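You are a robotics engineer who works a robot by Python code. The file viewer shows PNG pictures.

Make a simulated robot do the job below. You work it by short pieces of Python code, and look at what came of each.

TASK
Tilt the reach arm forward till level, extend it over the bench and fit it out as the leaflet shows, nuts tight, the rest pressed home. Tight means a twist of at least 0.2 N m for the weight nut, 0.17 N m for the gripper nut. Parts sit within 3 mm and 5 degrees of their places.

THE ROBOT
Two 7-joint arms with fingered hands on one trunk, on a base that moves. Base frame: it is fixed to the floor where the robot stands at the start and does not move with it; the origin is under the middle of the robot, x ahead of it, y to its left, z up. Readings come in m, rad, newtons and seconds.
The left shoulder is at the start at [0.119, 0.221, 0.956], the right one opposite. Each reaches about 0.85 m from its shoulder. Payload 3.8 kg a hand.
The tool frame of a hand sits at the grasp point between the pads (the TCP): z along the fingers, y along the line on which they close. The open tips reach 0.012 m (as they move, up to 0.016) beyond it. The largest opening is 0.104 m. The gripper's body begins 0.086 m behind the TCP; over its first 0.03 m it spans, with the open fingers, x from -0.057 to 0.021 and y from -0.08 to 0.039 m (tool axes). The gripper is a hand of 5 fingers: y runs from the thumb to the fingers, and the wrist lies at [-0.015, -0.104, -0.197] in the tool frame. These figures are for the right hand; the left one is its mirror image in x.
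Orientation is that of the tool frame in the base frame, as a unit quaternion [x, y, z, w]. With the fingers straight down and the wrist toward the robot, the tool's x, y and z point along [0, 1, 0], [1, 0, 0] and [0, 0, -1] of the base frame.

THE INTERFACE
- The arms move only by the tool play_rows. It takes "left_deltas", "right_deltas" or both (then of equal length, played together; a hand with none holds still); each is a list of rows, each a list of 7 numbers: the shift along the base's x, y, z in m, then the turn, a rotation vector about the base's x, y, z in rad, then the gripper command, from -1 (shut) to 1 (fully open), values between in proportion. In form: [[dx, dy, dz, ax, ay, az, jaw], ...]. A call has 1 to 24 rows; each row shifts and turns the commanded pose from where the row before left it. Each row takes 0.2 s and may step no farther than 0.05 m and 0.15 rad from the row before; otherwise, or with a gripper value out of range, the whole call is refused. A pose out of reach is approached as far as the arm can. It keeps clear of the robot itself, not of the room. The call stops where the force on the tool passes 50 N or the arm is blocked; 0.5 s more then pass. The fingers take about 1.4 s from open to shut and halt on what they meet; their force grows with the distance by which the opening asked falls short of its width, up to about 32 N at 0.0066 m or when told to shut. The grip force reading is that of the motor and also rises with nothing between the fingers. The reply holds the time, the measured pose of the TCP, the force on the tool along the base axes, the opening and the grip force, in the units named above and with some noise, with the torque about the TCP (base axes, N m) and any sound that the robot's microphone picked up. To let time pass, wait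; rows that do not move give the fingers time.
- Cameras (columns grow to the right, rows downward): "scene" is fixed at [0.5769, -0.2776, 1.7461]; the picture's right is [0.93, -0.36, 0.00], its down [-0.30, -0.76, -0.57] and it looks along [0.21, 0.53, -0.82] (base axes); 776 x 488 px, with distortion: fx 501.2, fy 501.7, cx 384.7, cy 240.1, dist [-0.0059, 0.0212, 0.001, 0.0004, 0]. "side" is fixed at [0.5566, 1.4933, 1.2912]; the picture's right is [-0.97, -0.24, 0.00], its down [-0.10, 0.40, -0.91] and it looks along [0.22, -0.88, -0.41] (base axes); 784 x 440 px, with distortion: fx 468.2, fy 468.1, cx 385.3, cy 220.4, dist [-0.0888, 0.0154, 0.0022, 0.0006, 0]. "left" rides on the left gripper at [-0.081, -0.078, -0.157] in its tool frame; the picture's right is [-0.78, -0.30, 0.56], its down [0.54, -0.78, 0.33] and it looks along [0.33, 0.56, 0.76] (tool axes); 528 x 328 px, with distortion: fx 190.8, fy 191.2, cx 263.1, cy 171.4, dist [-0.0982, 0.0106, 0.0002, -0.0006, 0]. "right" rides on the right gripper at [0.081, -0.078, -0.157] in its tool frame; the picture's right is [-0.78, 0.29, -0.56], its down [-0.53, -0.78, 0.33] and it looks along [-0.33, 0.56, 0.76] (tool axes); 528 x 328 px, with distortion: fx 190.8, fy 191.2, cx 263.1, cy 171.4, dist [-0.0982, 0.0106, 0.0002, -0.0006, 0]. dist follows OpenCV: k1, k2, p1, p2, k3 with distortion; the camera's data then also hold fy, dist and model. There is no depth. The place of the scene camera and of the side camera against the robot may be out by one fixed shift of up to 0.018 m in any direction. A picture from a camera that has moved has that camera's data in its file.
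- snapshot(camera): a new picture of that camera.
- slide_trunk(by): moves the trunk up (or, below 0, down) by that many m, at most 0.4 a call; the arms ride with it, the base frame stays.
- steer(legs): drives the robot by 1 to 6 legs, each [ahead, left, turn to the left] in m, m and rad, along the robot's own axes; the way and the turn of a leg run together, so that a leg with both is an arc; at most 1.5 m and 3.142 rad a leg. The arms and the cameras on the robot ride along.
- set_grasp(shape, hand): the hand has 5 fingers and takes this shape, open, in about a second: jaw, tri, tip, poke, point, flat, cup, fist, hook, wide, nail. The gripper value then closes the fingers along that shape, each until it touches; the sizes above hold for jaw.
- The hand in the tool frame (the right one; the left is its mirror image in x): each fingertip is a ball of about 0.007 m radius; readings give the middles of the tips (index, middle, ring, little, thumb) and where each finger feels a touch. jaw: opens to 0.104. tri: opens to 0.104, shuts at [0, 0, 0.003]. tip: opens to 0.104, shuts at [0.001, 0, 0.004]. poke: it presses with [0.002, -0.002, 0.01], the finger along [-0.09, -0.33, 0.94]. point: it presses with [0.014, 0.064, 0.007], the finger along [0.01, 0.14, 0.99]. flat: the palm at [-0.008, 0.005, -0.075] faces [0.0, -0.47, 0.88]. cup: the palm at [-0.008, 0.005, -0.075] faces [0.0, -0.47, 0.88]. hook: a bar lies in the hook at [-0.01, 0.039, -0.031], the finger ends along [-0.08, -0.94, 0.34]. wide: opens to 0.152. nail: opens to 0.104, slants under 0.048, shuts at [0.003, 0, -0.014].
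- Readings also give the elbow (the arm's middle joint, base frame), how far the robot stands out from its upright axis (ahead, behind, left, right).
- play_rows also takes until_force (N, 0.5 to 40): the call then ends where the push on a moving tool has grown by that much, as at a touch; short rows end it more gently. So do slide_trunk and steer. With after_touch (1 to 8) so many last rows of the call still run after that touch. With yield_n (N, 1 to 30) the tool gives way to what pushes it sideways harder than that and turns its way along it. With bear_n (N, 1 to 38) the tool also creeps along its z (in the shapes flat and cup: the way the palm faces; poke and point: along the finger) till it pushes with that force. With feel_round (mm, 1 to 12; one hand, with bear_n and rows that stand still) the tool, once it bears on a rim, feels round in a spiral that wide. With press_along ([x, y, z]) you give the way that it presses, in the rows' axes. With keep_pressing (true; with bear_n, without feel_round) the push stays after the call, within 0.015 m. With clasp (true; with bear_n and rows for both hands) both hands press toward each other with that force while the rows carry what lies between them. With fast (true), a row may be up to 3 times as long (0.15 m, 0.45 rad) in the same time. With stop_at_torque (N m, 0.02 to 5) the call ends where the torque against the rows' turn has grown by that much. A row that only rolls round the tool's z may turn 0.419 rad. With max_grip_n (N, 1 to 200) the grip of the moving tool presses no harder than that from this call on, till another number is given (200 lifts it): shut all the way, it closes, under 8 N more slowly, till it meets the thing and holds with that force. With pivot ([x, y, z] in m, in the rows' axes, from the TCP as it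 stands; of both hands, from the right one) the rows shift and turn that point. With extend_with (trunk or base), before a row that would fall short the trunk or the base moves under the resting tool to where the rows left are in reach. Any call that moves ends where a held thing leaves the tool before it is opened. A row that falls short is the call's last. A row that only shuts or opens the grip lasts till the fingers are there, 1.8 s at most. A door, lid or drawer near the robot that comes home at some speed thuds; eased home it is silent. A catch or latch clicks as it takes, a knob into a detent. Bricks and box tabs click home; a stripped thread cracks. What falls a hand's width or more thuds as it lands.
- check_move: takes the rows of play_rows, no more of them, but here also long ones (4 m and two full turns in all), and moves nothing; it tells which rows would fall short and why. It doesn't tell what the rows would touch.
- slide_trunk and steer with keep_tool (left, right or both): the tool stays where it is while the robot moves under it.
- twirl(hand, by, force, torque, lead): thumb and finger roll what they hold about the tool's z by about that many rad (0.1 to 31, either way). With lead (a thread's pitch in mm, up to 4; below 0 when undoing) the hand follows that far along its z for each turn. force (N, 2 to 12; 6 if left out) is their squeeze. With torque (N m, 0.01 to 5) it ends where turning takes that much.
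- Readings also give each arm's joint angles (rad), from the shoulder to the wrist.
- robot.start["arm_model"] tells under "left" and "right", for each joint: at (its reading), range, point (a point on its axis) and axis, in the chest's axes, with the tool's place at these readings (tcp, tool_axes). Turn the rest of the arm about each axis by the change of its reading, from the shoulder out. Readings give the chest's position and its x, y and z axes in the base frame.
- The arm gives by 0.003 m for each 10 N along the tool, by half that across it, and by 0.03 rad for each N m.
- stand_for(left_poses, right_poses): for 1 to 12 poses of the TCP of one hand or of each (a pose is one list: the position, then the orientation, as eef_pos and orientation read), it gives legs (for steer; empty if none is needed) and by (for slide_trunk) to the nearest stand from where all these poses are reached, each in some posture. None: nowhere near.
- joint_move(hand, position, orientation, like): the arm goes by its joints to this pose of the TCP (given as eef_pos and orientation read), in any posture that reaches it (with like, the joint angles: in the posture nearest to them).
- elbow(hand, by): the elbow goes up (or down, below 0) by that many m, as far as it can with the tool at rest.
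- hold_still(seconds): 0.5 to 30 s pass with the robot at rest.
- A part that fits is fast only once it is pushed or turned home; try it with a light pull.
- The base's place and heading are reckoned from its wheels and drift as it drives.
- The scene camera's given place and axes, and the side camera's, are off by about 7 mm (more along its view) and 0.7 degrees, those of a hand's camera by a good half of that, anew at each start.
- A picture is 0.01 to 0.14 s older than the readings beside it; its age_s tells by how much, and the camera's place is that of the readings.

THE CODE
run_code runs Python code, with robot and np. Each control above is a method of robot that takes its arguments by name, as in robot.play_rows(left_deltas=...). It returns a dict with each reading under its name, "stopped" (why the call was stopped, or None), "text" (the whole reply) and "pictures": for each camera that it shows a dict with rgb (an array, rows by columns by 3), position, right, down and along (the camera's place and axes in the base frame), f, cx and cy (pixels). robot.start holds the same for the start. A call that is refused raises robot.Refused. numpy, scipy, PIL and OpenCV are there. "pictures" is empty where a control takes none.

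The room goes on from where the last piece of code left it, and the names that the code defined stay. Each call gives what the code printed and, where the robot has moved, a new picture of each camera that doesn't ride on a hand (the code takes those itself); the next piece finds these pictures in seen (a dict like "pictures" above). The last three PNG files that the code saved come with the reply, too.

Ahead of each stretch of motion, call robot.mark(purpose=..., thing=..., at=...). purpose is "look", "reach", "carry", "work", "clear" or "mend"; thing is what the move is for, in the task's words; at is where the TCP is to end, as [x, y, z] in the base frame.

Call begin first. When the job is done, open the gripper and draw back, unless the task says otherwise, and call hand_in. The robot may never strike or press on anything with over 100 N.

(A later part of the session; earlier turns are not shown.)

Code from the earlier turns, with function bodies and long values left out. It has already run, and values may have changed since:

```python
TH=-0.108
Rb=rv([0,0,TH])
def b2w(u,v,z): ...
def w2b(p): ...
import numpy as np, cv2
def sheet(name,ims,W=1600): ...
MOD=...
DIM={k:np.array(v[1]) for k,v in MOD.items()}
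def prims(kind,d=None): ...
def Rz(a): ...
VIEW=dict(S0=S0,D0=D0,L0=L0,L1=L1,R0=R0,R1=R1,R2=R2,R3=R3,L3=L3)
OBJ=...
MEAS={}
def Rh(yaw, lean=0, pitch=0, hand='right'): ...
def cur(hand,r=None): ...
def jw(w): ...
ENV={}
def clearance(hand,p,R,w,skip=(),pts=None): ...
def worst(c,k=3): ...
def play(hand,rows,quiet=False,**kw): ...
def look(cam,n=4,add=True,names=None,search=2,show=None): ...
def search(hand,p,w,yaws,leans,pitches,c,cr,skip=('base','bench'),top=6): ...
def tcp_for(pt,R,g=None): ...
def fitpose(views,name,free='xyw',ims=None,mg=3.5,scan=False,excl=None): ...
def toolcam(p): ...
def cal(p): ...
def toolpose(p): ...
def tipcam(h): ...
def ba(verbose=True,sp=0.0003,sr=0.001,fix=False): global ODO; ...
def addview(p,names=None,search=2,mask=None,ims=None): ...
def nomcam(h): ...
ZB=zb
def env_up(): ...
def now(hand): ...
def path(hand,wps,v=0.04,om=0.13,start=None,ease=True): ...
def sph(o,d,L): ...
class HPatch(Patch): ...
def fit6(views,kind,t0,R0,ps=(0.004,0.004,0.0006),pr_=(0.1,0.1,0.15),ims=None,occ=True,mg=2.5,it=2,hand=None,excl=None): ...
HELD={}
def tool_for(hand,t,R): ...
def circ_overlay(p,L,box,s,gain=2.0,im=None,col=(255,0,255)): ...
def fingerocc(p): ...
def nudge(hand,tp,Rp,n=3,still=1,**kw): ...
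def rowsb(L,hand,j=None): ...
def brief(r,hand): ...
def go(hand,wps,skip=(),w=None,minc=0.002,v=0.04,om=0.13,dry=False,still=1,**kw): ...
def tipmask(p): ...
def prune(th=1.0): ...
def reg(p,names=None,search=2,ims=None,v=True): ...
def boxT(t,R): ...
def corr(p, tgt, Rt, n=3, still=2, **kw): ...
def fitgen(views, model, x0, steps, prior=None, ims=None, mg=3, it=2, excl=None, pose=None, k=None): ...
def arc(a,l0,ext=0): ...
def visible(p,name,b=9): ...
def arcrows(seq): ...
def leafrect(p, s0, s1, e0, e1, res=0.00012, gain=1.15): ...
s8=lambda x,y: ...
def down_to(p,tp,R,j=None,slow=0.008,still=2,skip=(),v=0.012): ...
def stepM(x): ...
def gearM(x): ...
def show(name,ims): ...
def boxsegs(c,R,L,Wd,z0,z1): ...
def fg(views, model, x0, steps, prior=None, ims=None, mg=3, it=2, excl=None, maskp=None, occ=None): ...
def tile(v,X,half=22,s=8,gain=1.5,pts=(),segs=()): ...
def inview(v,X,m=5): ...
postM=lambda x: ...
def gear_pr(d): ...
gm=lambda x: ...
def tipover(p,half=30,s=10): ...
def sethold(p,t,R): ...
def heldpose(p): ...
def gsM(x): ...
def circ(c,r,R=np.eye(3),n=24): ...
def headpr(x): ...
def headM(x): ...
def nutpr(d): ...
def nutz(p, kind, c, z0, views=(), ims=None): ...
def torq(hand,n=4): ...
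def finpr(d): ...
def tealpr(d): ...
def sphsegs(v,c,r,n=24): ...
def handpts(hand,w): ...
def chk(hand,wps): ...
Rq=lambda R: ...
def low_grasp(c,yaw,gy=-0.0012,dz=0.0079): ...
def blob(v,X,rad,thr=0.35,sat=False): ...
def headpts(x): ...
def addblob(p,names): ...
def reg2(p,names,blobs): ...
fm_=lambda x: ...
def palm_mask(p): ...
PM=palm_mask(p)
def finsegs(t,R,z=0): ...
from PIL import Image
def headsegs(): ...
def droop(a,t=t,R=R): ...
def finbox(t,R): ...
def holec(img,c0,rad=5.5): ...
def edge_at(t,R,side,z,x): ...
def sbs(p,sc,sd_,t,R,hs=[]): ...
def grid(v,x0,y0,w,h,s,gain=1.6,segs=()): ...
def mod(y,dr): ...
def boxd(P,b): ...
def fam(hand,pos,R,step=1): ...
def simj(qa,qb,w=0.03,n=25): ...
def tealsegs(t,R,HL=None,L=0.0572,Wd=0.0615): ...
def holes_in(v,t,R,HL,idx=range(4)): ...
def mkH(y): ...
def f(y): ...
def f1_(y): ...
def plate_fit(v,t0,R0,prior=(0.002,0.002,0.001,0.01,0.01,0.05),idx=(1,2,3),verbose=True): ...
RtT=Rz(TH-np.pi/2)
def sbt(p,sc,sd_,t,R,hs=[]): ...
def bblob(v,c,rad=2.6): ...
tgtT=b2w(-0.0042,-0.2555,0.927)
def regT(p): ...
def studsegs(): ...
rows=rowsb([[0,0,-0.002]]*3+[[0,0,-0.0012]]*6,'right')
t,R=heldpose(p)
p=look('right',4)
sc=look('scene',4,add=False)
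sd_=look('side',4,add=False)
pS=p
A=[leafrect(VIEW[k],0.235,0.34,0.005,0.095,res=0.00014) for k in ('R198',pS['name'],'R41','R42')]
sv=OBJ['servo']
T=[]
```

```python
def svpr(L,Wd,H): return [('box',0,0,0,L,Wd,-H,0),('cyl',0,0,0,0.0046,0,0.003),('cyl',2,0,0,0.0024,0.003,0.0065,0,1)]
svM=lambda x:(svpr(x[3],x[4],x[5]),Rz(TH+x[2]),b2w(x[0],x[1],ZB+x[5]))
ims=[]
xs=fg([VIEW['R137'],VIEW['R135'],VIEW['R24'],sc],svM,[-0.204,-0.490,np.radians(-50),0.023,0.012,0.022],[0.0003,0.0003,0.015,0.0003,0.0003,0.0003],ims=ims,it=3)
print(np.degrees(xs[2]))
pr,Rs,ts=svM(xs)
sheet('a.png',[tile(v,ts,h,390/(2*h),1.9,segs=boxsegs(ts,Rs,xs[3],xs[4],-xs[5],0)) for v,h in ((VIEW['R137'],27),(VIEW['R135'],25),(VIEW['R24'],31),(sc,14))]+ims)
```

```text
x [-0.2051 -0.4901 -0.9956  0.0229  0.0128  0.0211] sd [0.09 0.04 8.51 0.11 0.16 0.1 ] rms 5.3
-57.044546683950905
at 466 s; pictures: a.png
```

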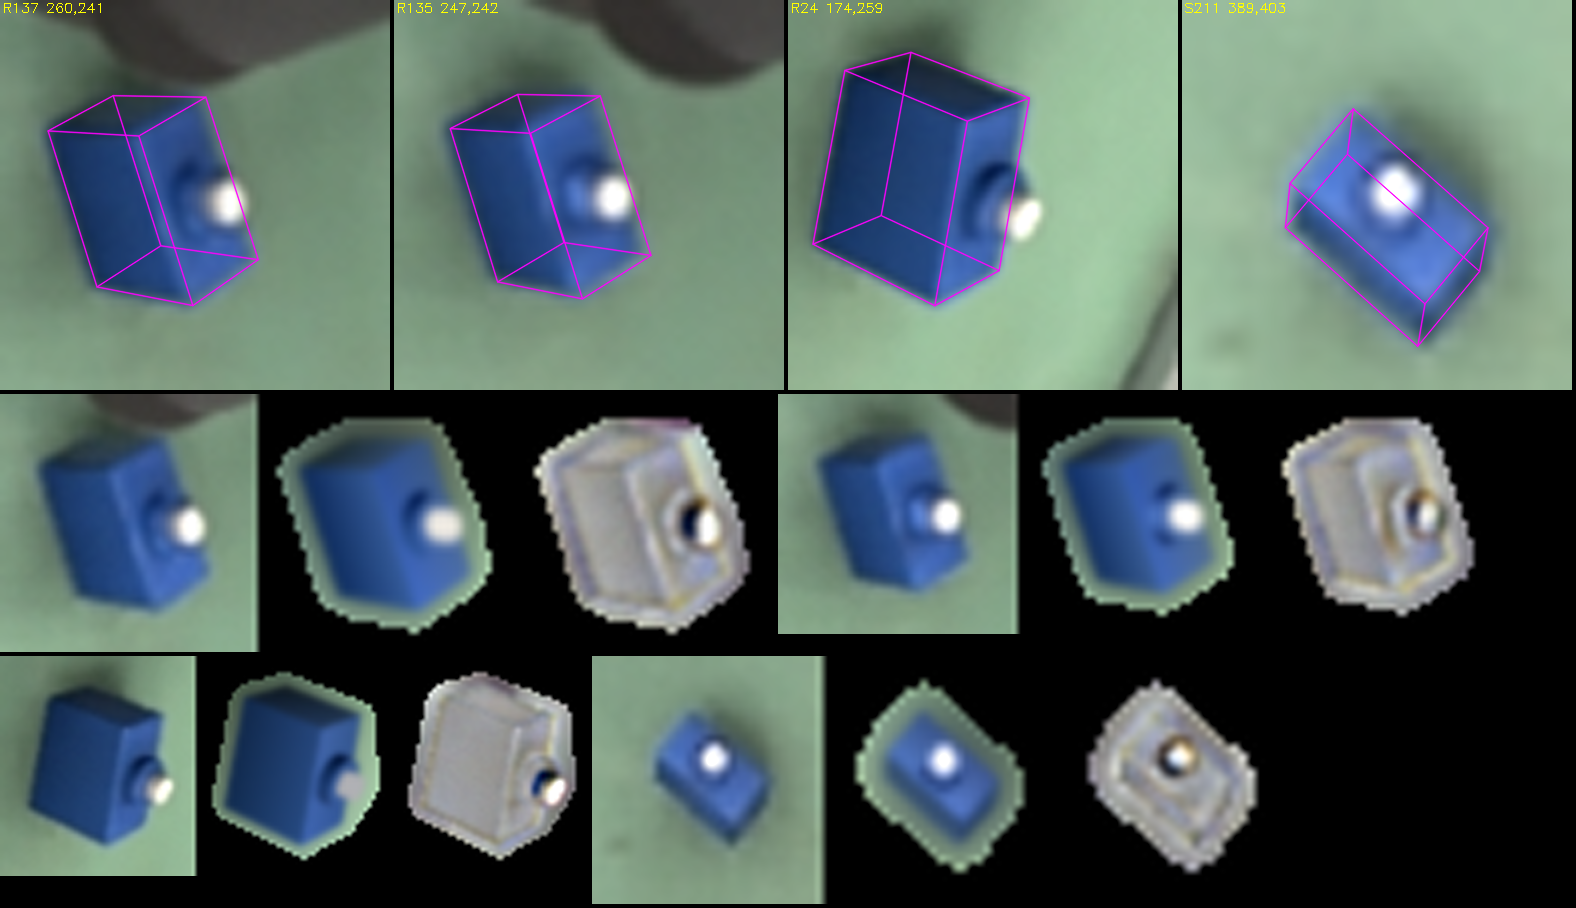

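```python
sv['p']=ts; sv['yaw']=TH+xs[2]
for k in ('brass1','brass2'): print(k,OBJ[k]['kind'],np.round(w2b(OBJ[k]['p']),4))
kb=OBJ['brass1']['kind']; print(DIM[kb],prims(kb)); print(DIM[OBJ['orange2']['kind']],prims(OBJ['orange2']['kind']))
S=[]
for nm in ('brass1','brass2'):
    o=OBJ[nm]; T=[]
    for k,v in VIEW.items():
        if v['cam']=='right' and inview(v,o['p']):
            d=np.linalg.norm(np.array(v['position'])-o['p']); 
            if d<0.3: T.append((round(d,3),k))
    T.sort(); print(nm,T)
    S+=[tile(VIEW[k],o['p'],int(4/d),390/(2*int(4/d)),1.7) for d,k in T[:7]]+[tile(sc,o['p'],10,19,1.6)]
sheet('a.png',S)
```

```text
brass1 brass [-0.1973 -0.3562  0.7926]
brass2 brass [-0.0157 -0.5414  0.7925]
[0.0102 0.0082 0.0028] [('cyl', 0, 0, 0, np.float64(0.01024504856789213), np.float64(-0.008173138273729565), 0), ('disc', 1, 0, 0, np.float64(0.0028121616312373767), 0)]
[0.0135 0.0073 0.0034 0.0065 0.0137] [('cyl', 0, 0, 0, np.float64(0.013490156833606085), np.float64(-0.0072997015120509915), 0), ('cyl', 2, 0, 0, np.float64(0.0065), np.float64(-0.0137), np.float64(-0.0072997015120509915)), ('disc', 1, 0, 0, np.float64(0.0033711268201876087), 0)]
brass1 [(np.float64(0.158), 'R128'), (np.float64(0.162), 'R129'), (np.float64(0.171), 'R164'), (np.float64(0.171), 'R165'), (np.float64(0.19), 'R104'), (np.float64(0.19), 'R126'), (np.float64(0.197), 'R162'), (np.float64(0.198), 'R166'), (np.float64(0.223), 'R25'), (np.float64(0.225), 'R26'), (np.float64(0.236), 'R24'), (np.float64(0.25), 'R138'), (np.float64(0.253), 'R137'), (np.float64(0.27), 'R135')]
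brass2 [(np.float64(0.247), 'R164'), (np.float64(0.247), 'R165'), (np.float64(0.267), 'R162'), (np.float64(0.268), 'R166')]
at 466 s; pictures: a.png
```

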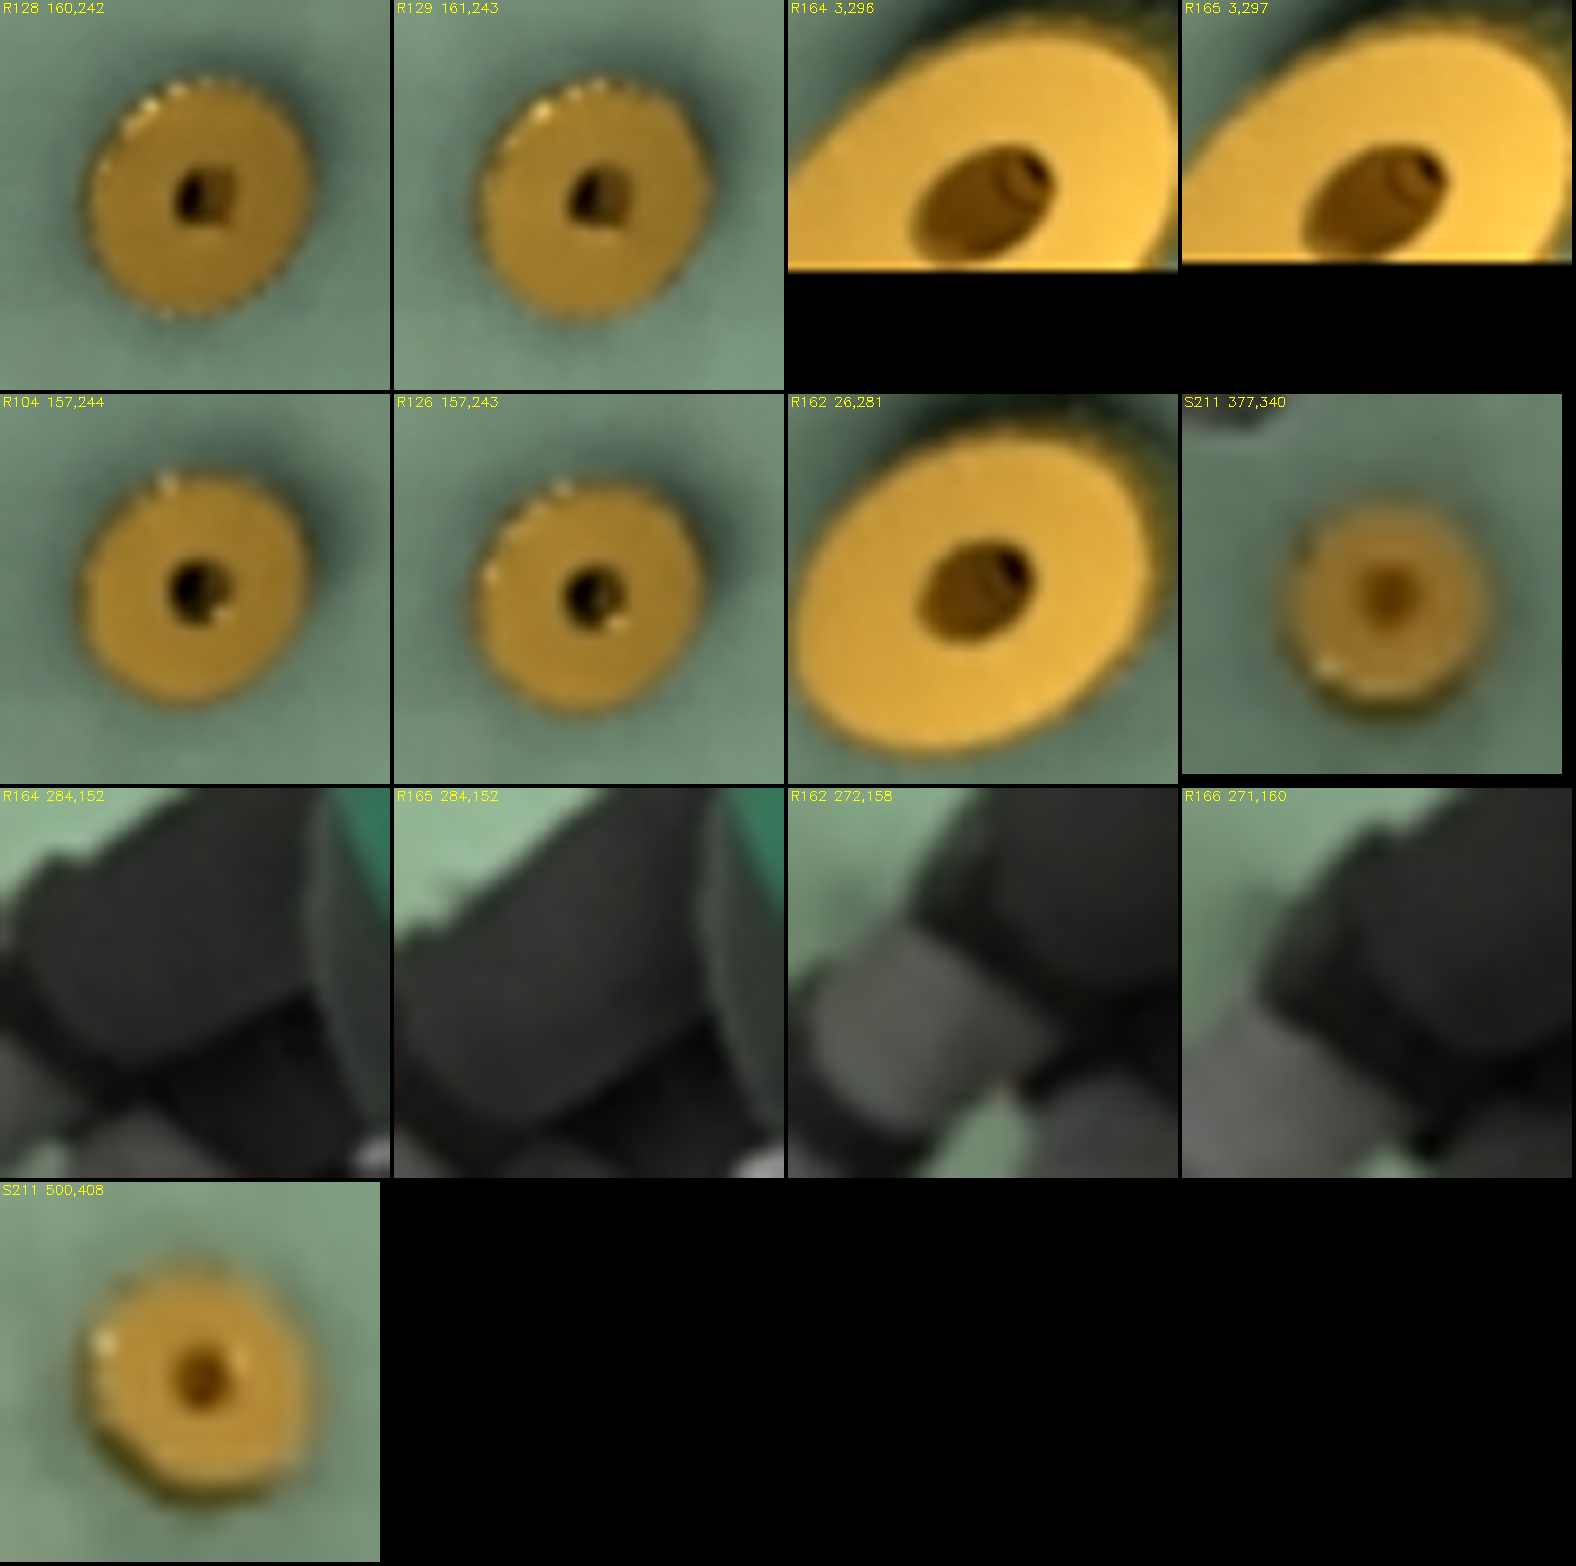

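```python
b1=OBJ['brass1']
def nutgrasp(top,yaw):
    R=Rh(yaw); return top-R@np.array([0.0008,-0.0005,0.0009]),R
tpN,RN=nutgrasp(b1['p'],62); print(w2b(tpN))
t0,R0_=cur('right')
robot.mark(purpose='reach',thing='first brass nut',at=[float(a) for a in tpN])
W=[(t0+[0,0,0.012],R0_,jw(0.065),0.008),(t0+[0,0,0.04],R0_,jw(0.06),0.02),(b2w(-0.10,-0.305,0.965),Rh(78),jw(0.045)),(tpN+[0,0,0.075],RN,jw(0.036)),(tpN+[0,0,0.028],RN,jw(0.036),0.02)]
print(worst(clearance('right',tpN,RN,0.036,skip=('brass1',)),4))
r=go('right',W,still=2,skip=('tealp','ssk','f1arm','f2arm','ram','gF0','gN0'))
p=look('right',4); sc=look('scene',4,add=False); sd_=look('side',4,add=False)
Image.fromarray(np.clip(p['rgb']*1.3,0,255).astype('uint8')).resize((1584,984),Image.BICUBIC).save('a.png')
sheet('b.png',[tile(sc,tgtT,40,9,1.5,segs=tealsegs(tgtT,RtT)),tile(sc,tgtT,40,9,1.5),tile(sd_,tgtT,20,18,1.3,segs=tealsegs(tgtT,RtT)),tile(sd_,tgtT,20,18,1.3)])
```

```text
[-0.1963 -0.3561  0.7935]
[('bench', 2.2), ('purple', 3.6), ('servo', 82.2), ('headp', 111.1)]
rows 14 clear [('f1g2', 6.8), ('f2g2', 7.5), ('f1g', 9.8), ('f2g', 10.0)] ik [0.61, 0.59, 0.7, 0.49, 0.49, 0.5]
right t 469.4  | b [-0.1973 -0.3536  0.8222] yaw 62.0 z [ 0.005  0.007 -1.   ] F [-0.8 -0.5 -0.1] Fm [ 0.1 -0.1  0.2] T [ 0.01  0.02 -0.01] w 0.0375 g 0.0 tips [[-0.1, 24.8, 3.8], [-0.7, -26.5, 3.2]] elb [-0.52 -0.51  1.16] q [ 1.06  1.78 -1.35  2.02  2.18 -0.77 -1.22]
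at 469 s; pictures: scene, side, a.png, b.png
```

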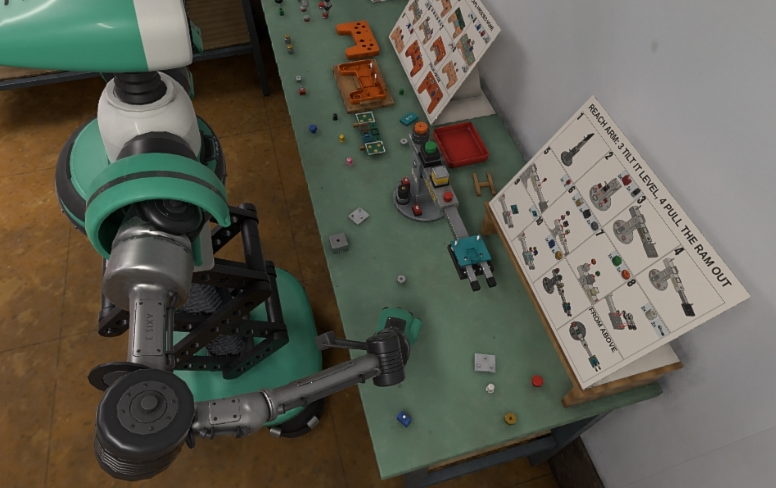

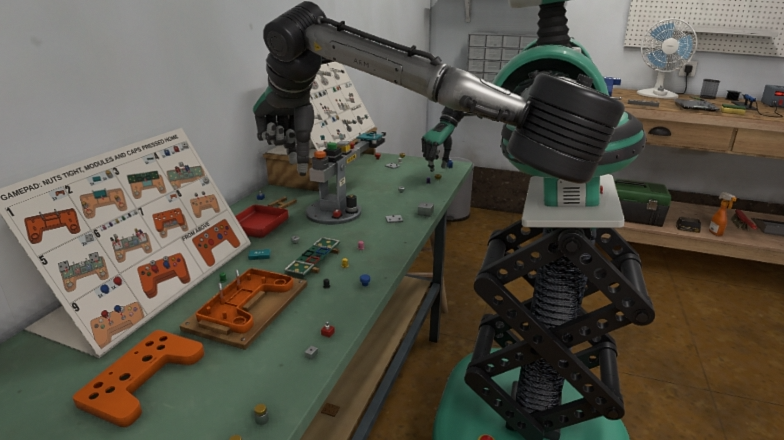

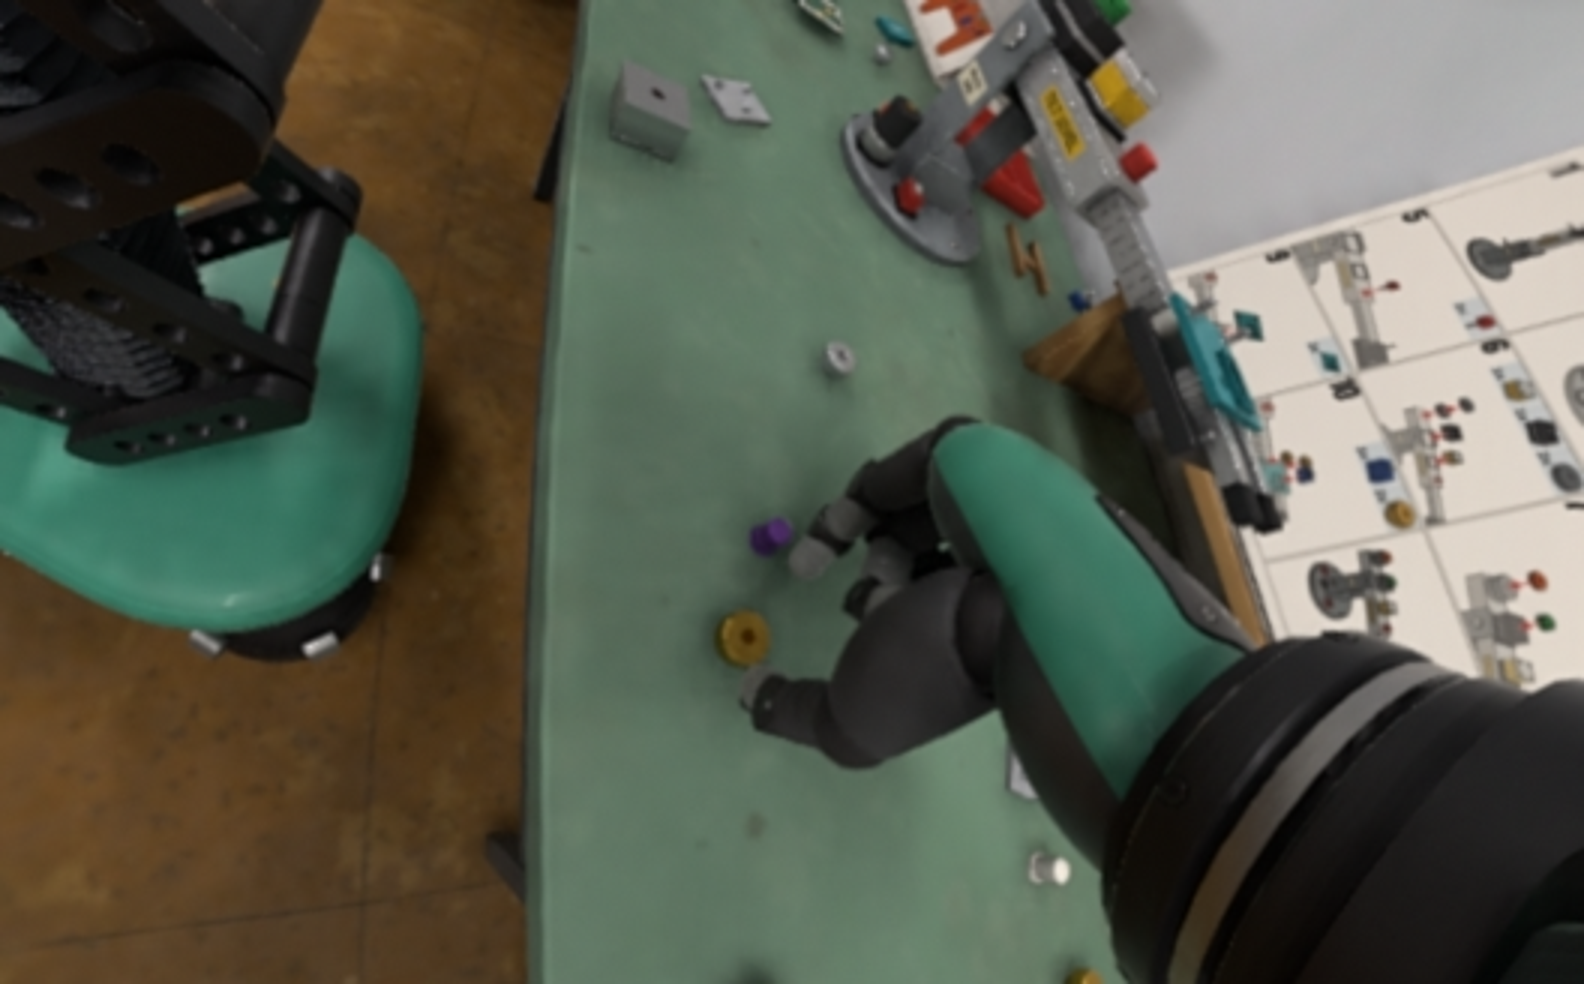

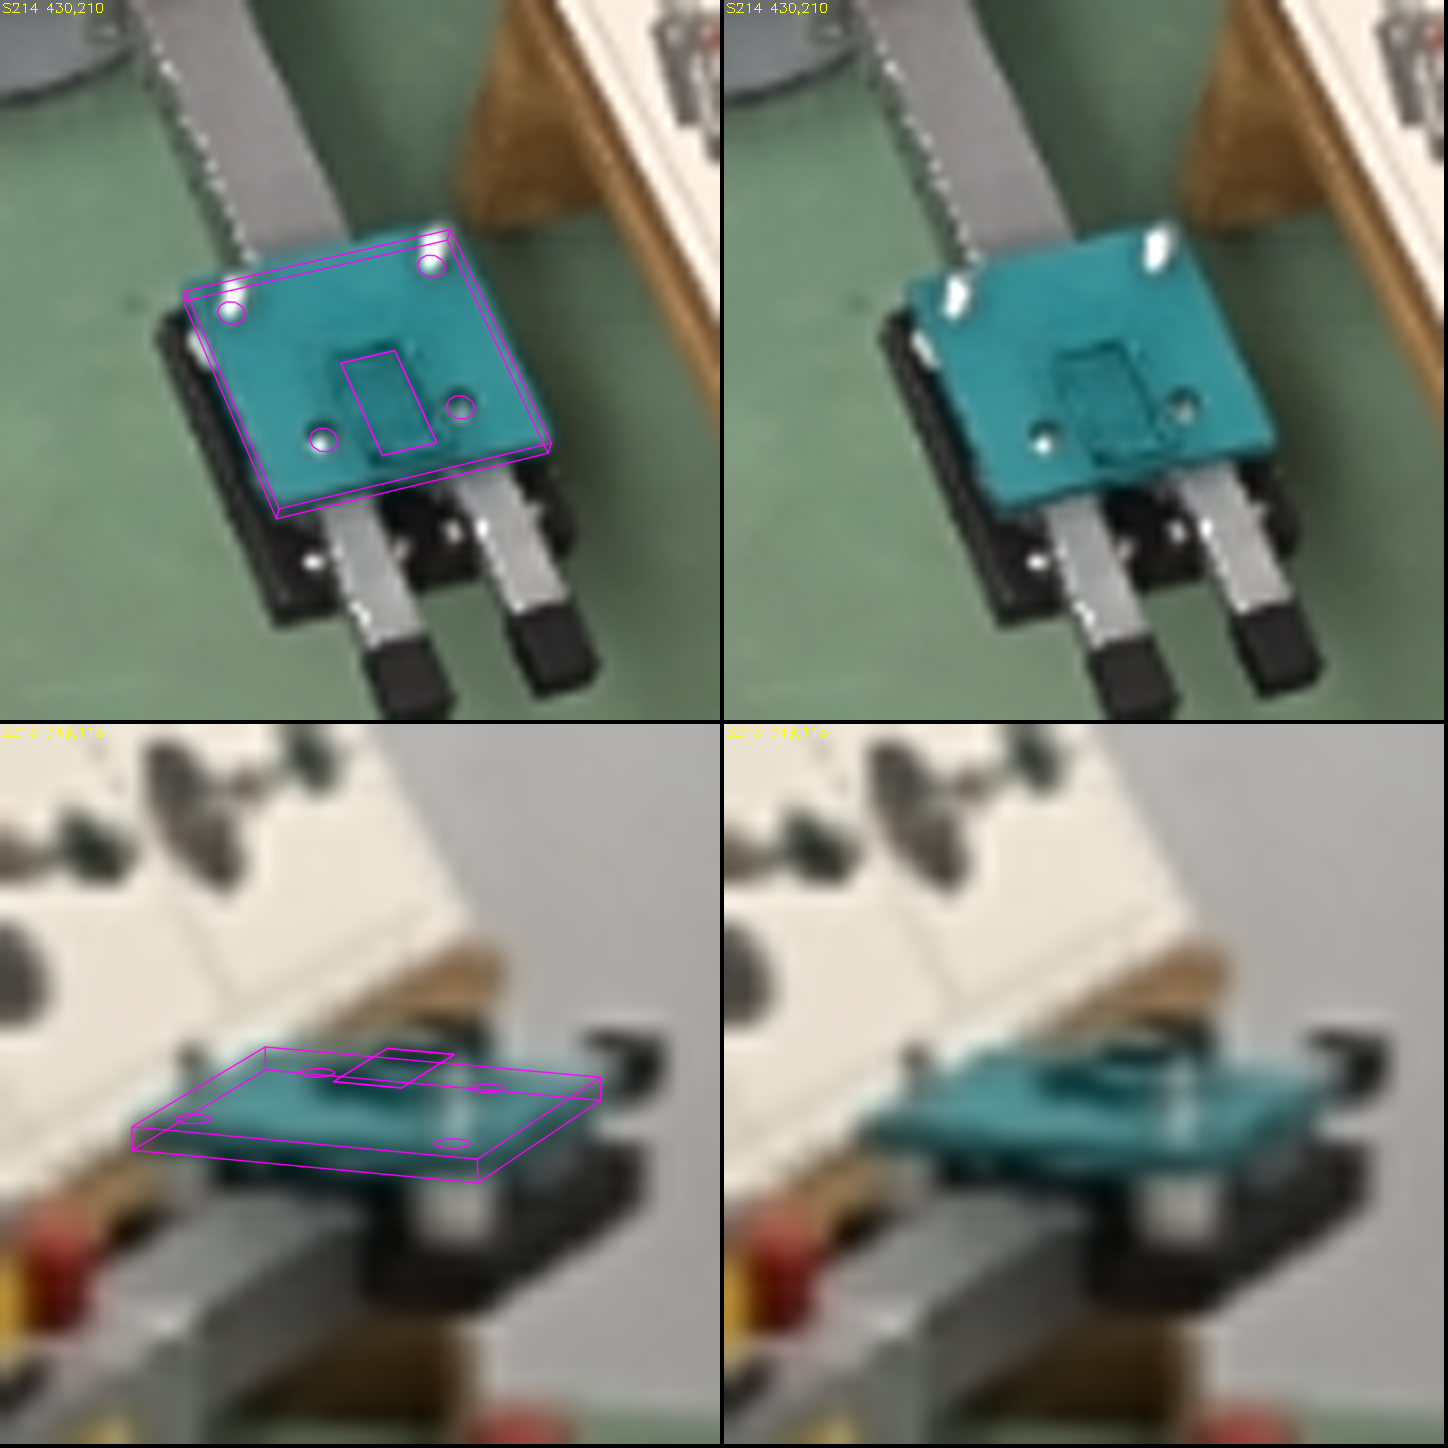

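```python
pN0=p; ims=[]
reg(p,['brass1','purple','greynut','white'],ims=ims)
print(np.round(w2b(b1['p']),4))
for yw in (62,52,45): 
    tpN,RN=nutgrasp(b1['p'],yw); print(yw,worst(clearance('right',tpN,RN,0.029,skip=('brass1',)),2))
tpN,RN=nutgrasp(b1['p'],52)
r=down_to(p,tpN,RN,j=jw(0.029),still=2,skip=('brass1','bench'),v=0.008)
p=look('right',4); reg(p,['brass1','purple','greynut'])
tt,RR=toolpose(p); print('nut in tool',np.round(RR.T@(b1['p']-tt)*1e3,1))
sheet('a.png',[tile(p,b1['p'],40,9,1.6,segs=circ(b1['p'],0.0102,np.eye(3)))]+ims)
```

```text
R213 dp [ 0.6 -0.   0.1  0.4  0.  -0.1] [('brass1', 0.1), ('greynut', 0.65), ('purple', 0.25), ('sw2', 0.06), ('sw1', 0.59), ('pin2', 0.12), ('spN', 0.82)] dropped [('R213', 'spF')]
[-0.1973 -0.3562  0.7927]
62 [('bench', 2.2), ('purple', 6.3)]
52 [('bench', 2.2), ('purple', 7.6)]
45 [('bench', 2.2), ('purple', 9.5)]
rows 6 clear [('purple', 7.6), ('servo', 87.3), ('headp', 105.9), ('f2arm', 108.4)] ik [0.5, 0.47, 0.48]
right t 471.1  | b [-0.1983 -0.3544  0.793 ] yaw 52.0 z [-0.002 -0.001 -1.   ] F [-0.1 -0.3 -0.6] Fm [ 0.2 -0.4  0.1] T [0.01 0.01 0.  ] w 0.0268 g 0.0 tips [[-0.2, 22.5, 3.9], [-0.2, -22.5, 2.5]] elb [-0.53 -0.51  1.16] q [ 1.    1.78 -1.39  2.05  2.1  -0.58 -1.06]
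R216 dp [ 0.5  0.1  0.4  0.2 -0.5 -0.3] [('brass1', 0.42), ('greynut', 0.67), ('sw2', 0.12), ('pin2', 0.1), ('spN', 0.18)] dropped [('R216', 'spF')]
nut in tool [0.  0.2 0.4]
at 471 s; pictures: scene, side, a.png
```

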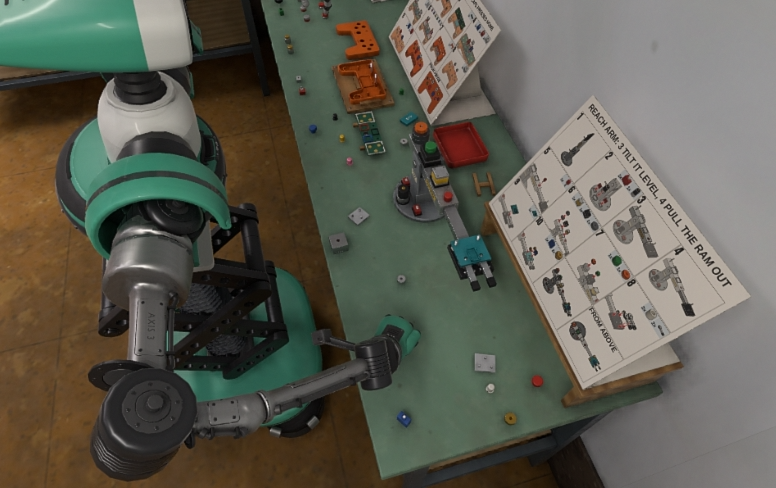

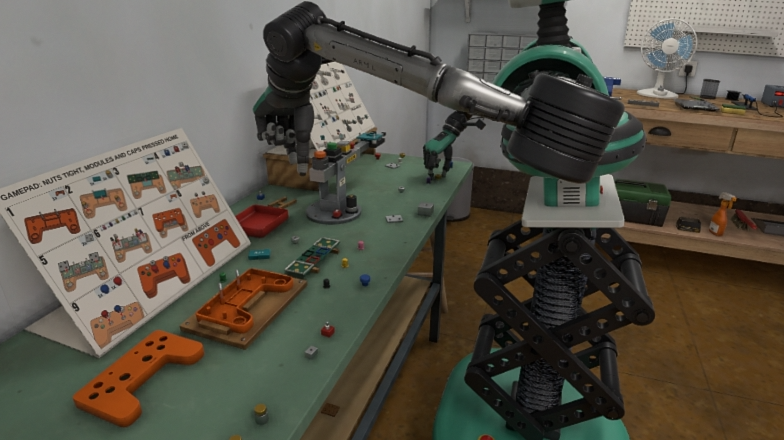

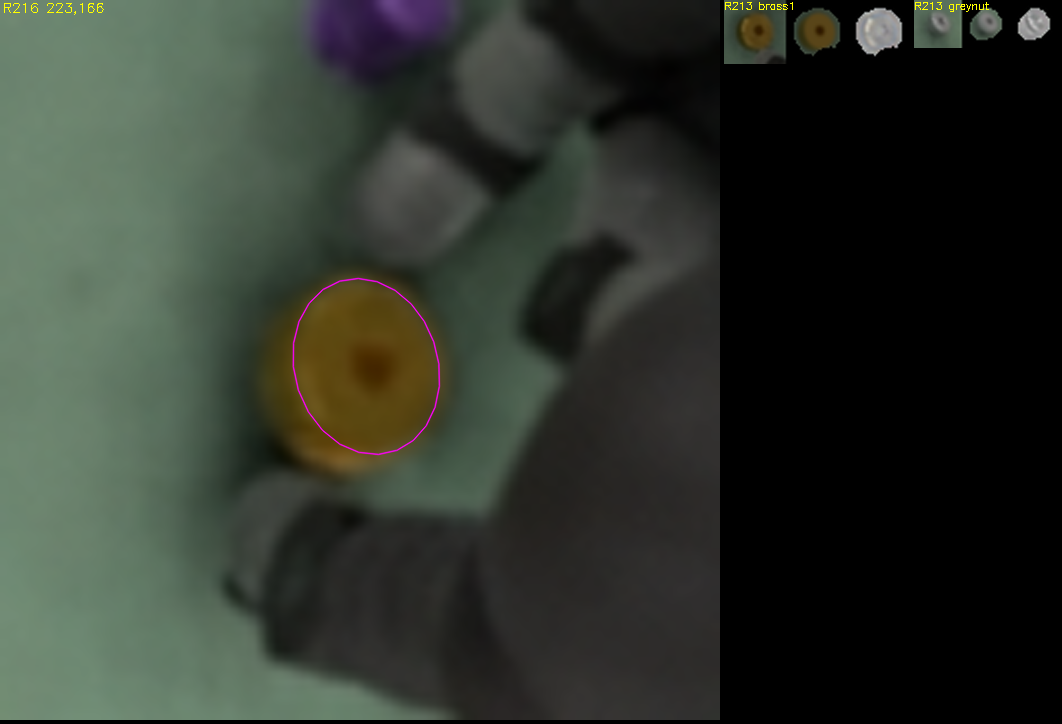

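```python
for k in ('spN','spF'):
    OBJ[k]['nomeas']=True
    for kk in [kk for kk in MEAS if kk[1]==k and int(kk[0][1:])>=198]: del MEAS[kk]
b1['nomeas']=True
r=play('right',rowsb([[0,0,0]]*4,'right',-1),max_grip_n=14)
p=look('right',4); reg(p,['purple','greynut'])
DIM['brassn']=np.array([0.0102,0.0082,0.0028,0.0055,0.0123]); MOD['brassn']=nutpr
def nutfit(p,t0,z=None,ims=None):
    f=lambda x:(prims('brassn'),np.eye(3),b2w(*x))
    x=fg([p],f,w2b(t0),[.0002]*3,prior=[.002,.002,0.0002 if z is None else z],ims=ims,mg=1.5,occ=True,excl={p['name']:PM}); return b2w(*x)
ims=[]; t=nutfit(p,b1['p'],ims=ims); sethold(p,t,np.eye(3)); RG4=p
def nutsegs(t,R=np.eye(3)): return circ(t,0.0102,R)+circ(t-R[:,2]*0.0082,0.0102,R)+circ(t,0.0028,R,10)
sheet('a.png',[tile(p,t,25,14,1.9,segs=nutsegs(t)),tile(p,t,25,14,1.9)]+ims)
```

```text
right t 472.9  | b [-0.1981 -0.3546  0.7928] yaw 52.0 z [-0.002 -0.001 -1.   ] F [-0.1  0.8 -0.4] Fm [-0.   0.1  0. ] T [-0.01  0.02 -0.02] w 0.0142 g 14.5 tips [[0.1, 14.4, 4.3], [0.6, -14.7, 1.9]] elb [-0.53 -0.51  1.16] q [ 1.    1.78 -1.39  2.05  2.1  -0.58 -1.06]
   > right_touch: [[0.0012, 0.0093, 0.0035], -, -, -, [-0.0001, -0.0096, 0.0041]]
R217 dp [ 0.5  0.1  0.4  0.2 -0.4 -0.2] [('greynut', 0.05), ('sw2', 0.15), ('pin2', 0.07)] dropped []
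Traceback (most recent call last):
  File "code228", line 11, in <module>
    ims=[]; t=nutfit(p,b1['p'],ims=ims); sethold(p,t,np.eye(3)); RG4=p
              ~~~~~~^^^^^^^^^^^^^^^^^^^
  File "code228", line 10, in nutfit
    x=fg([p],f,w2b(t0),[.0002]*3,prior=[.002,.002,0.0002 if z is None else z],ims=ims,mg=1.5,occ=True,excl={p['name']:PM}); return b2w(*x)
  File "code94", line 5, in fg
    pr,R,t=model(x); P=[]
           ~~~~~^^^
  File "code228", line 9, in <lambda>
    f=lambda x:(prims('brassn'),np.eye(3),b2w(*x))
                ~~~~~^^^^^^^^^^
TypeError: 'function' object is not subscriptable
at 473 s; pictures: scene, side
```

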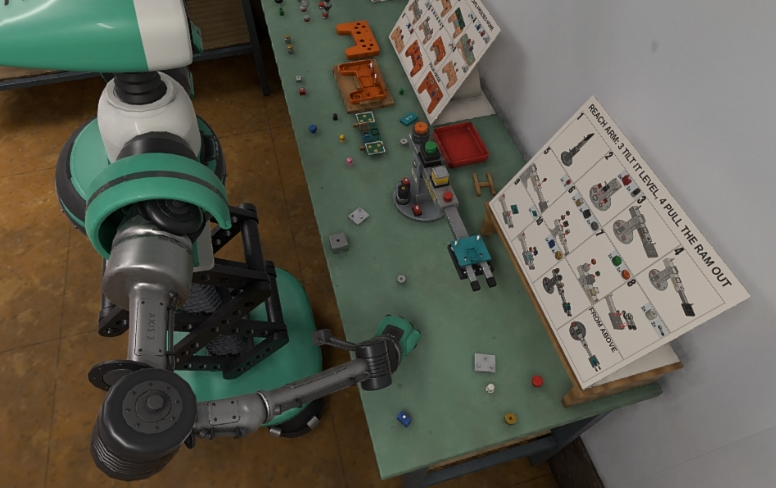

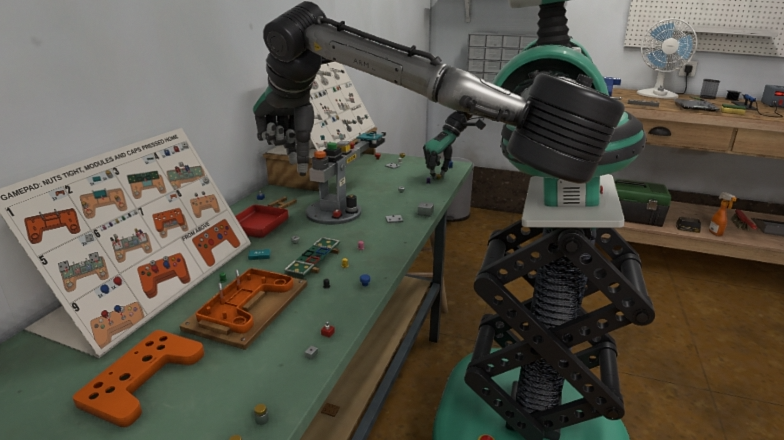

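```python
del MOD['brassn']; DN=DIM.pop('brassn')
def nutfit(p,t0,z=None,ims=None,xy=0.002):
    f=lambda x:(nutpr(DN),np.eye(3),b2w(*x))
    x=fg([p],f,w2b(t0),[.0002]*3,prior=[xy,xy,0.0002 if z is None else z],ims=ims,mg=1.5,occ=True,excl={p['name']:PM}); return b2w(*x)
ims=[]; t=nutfit(p,b1['p'],ims=ims); sethold(p,t,np.eye(3)); RG4=p
def nutsegs(t,R=np.eye(3)): return circ(t,0.0102,R)+circ(t-R[:,2]*0.0082,0.0102,R)+circ(t,0.0028,R,10)
sheet('a.png',[tile(p,t,25,14,1.9,segs=nutsegs(t)),tile(p,t,25,14,1.9)]+ims)
```

```text
x [-0.1972 -0.3562  0.7926] sd [0.41 0.47 0.25] rms 5.5
in tool [0.0002 0.0003 0.    ]
at 473 s; pictures: a.png
```

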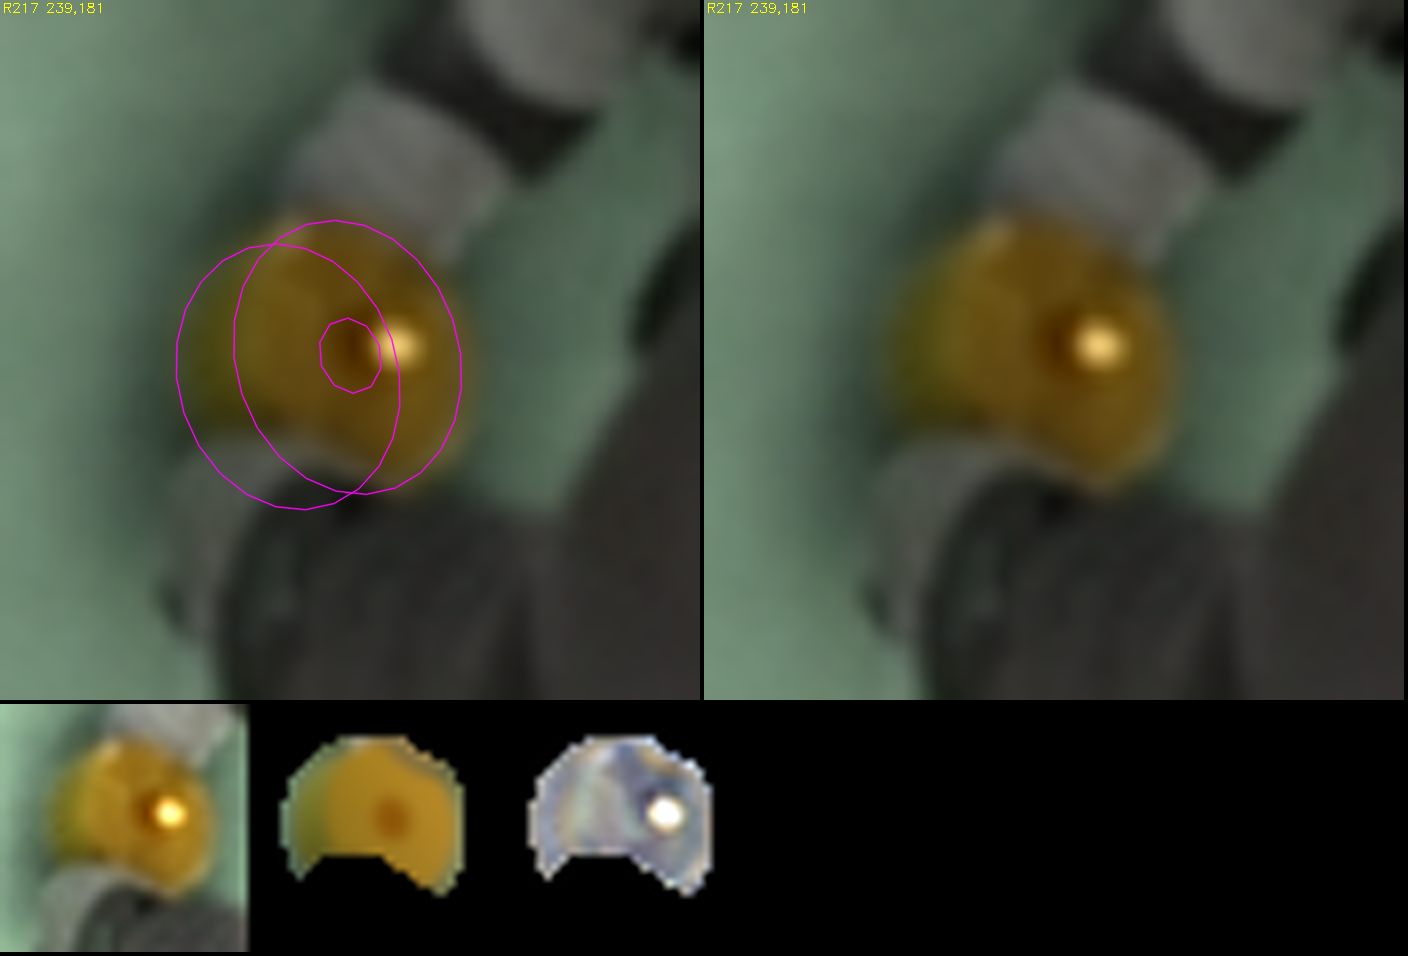

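```python
b1['gone']=True
SN=b2w(-0.0272,-0.2348,0.927); SF=b2w(0.0188,-0.2348,0.927)
RN=Rh(52); a_=HELD['right'][0]
tp=SN+[0,0,0.0123+0.0155+0.007]-RN@a_
robot.mark(purpose='carry',thing='first brass nut',at=[float(a) for a in tp-[0,0,0.018]])
t0,R0_=cur('right')
W=[(t0+[0,0,0.012],R0_,-1,0.008),(t0+Rb@np.array([0.01,0.005,0.07]),RN,-1),(b2w(-0.11,-0.285,0.965),RN,-1),(tp+[0,0,0.02],RN,-1),(tp,RN,-1,0.012)]
r=go('right',W,still=2,skip=('bench',))
p=look('right',4); sc=look('scene',4,add=False); sd_=look('side',4,add=False)
Image.fromarray(np.clip(p['rgb']*1.3,0,255).astype('uint8')).resize((1584,984),Image.BICUBIC).save('b.png')
reg(p,['pin2','green2','greynut','sw2'])
t,R=heldpose(p); print('held',np.round(w2b(t),4),np.round(Rb.T@R[:,2],3))
def studline(S): return [(S,S+[0,0,0.015])]+circ(S+[0,0,0.014],0.002,np.eye(3),8)
sheet('a.png',[grid(p,195,160,100,100,8,gain=1.5,segs=tealsegs(tgtT,RtT)+nutsegs(t)+studline(SN)+studline(SF)),grid(p,195,160,100,100,8,gain=1.7),tile(sc,t,24,16,1.5,segs=nutsegs(t)+studline(SN)),tile(sd_,t,14,28,1.4,segs=nutsegs(t)+studline(SN))])
```

```text
rows 13 clear [('studN', 9.2), ('purple', 16.2), ('tealp', 23.8), ('ssk', 27.8)] ik [0.47, 0.41, 0.46, 0.71, 0.76, 0.76]
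right t 476.1  | b [-0.0277 -0.2346  0.9619] yaw 52.0 z [-0.002  0.001 -1.   ] F [-0.3  0.6 -0.8] Fm [ 0.1 -0.1 -0.2] T [ 0.01  0.01 -0.01] w 0.0142 g 13.8 tips [[0.1, 14.4, 4.3], [0.6, -14.7, 1.9]] elb [-0.37 -0.47  1.09] q [ 1.25  1.13 -0.92  1.76  1.64 -1.21 -0.37]
   > right_touch: [[0.0006, 0.0096, 0.0041], -, -, -, [-0.0002, -0.01, 0.0036]]
R218 dp [ 0.4  0.5 -0.5  0.2  0.2 -0.5] [('greynut', 0.05), ('greynut2', 0.29), ('purple', 0.29), ('pink', 0.17), ('sw2', 0.06), ('sw1', 0.13), ('pin2', 0.14), ('w1on', 0.14), ('green2', 0.08), ('orange2', 0.98)] dropped [('R218', 'step2'), ('R218', 'w2on')]
held [-0.0267 -0.2352  0.9631] [0.    0.001 1.   ]
at 476 s; pictures: scene, side, b.png
```

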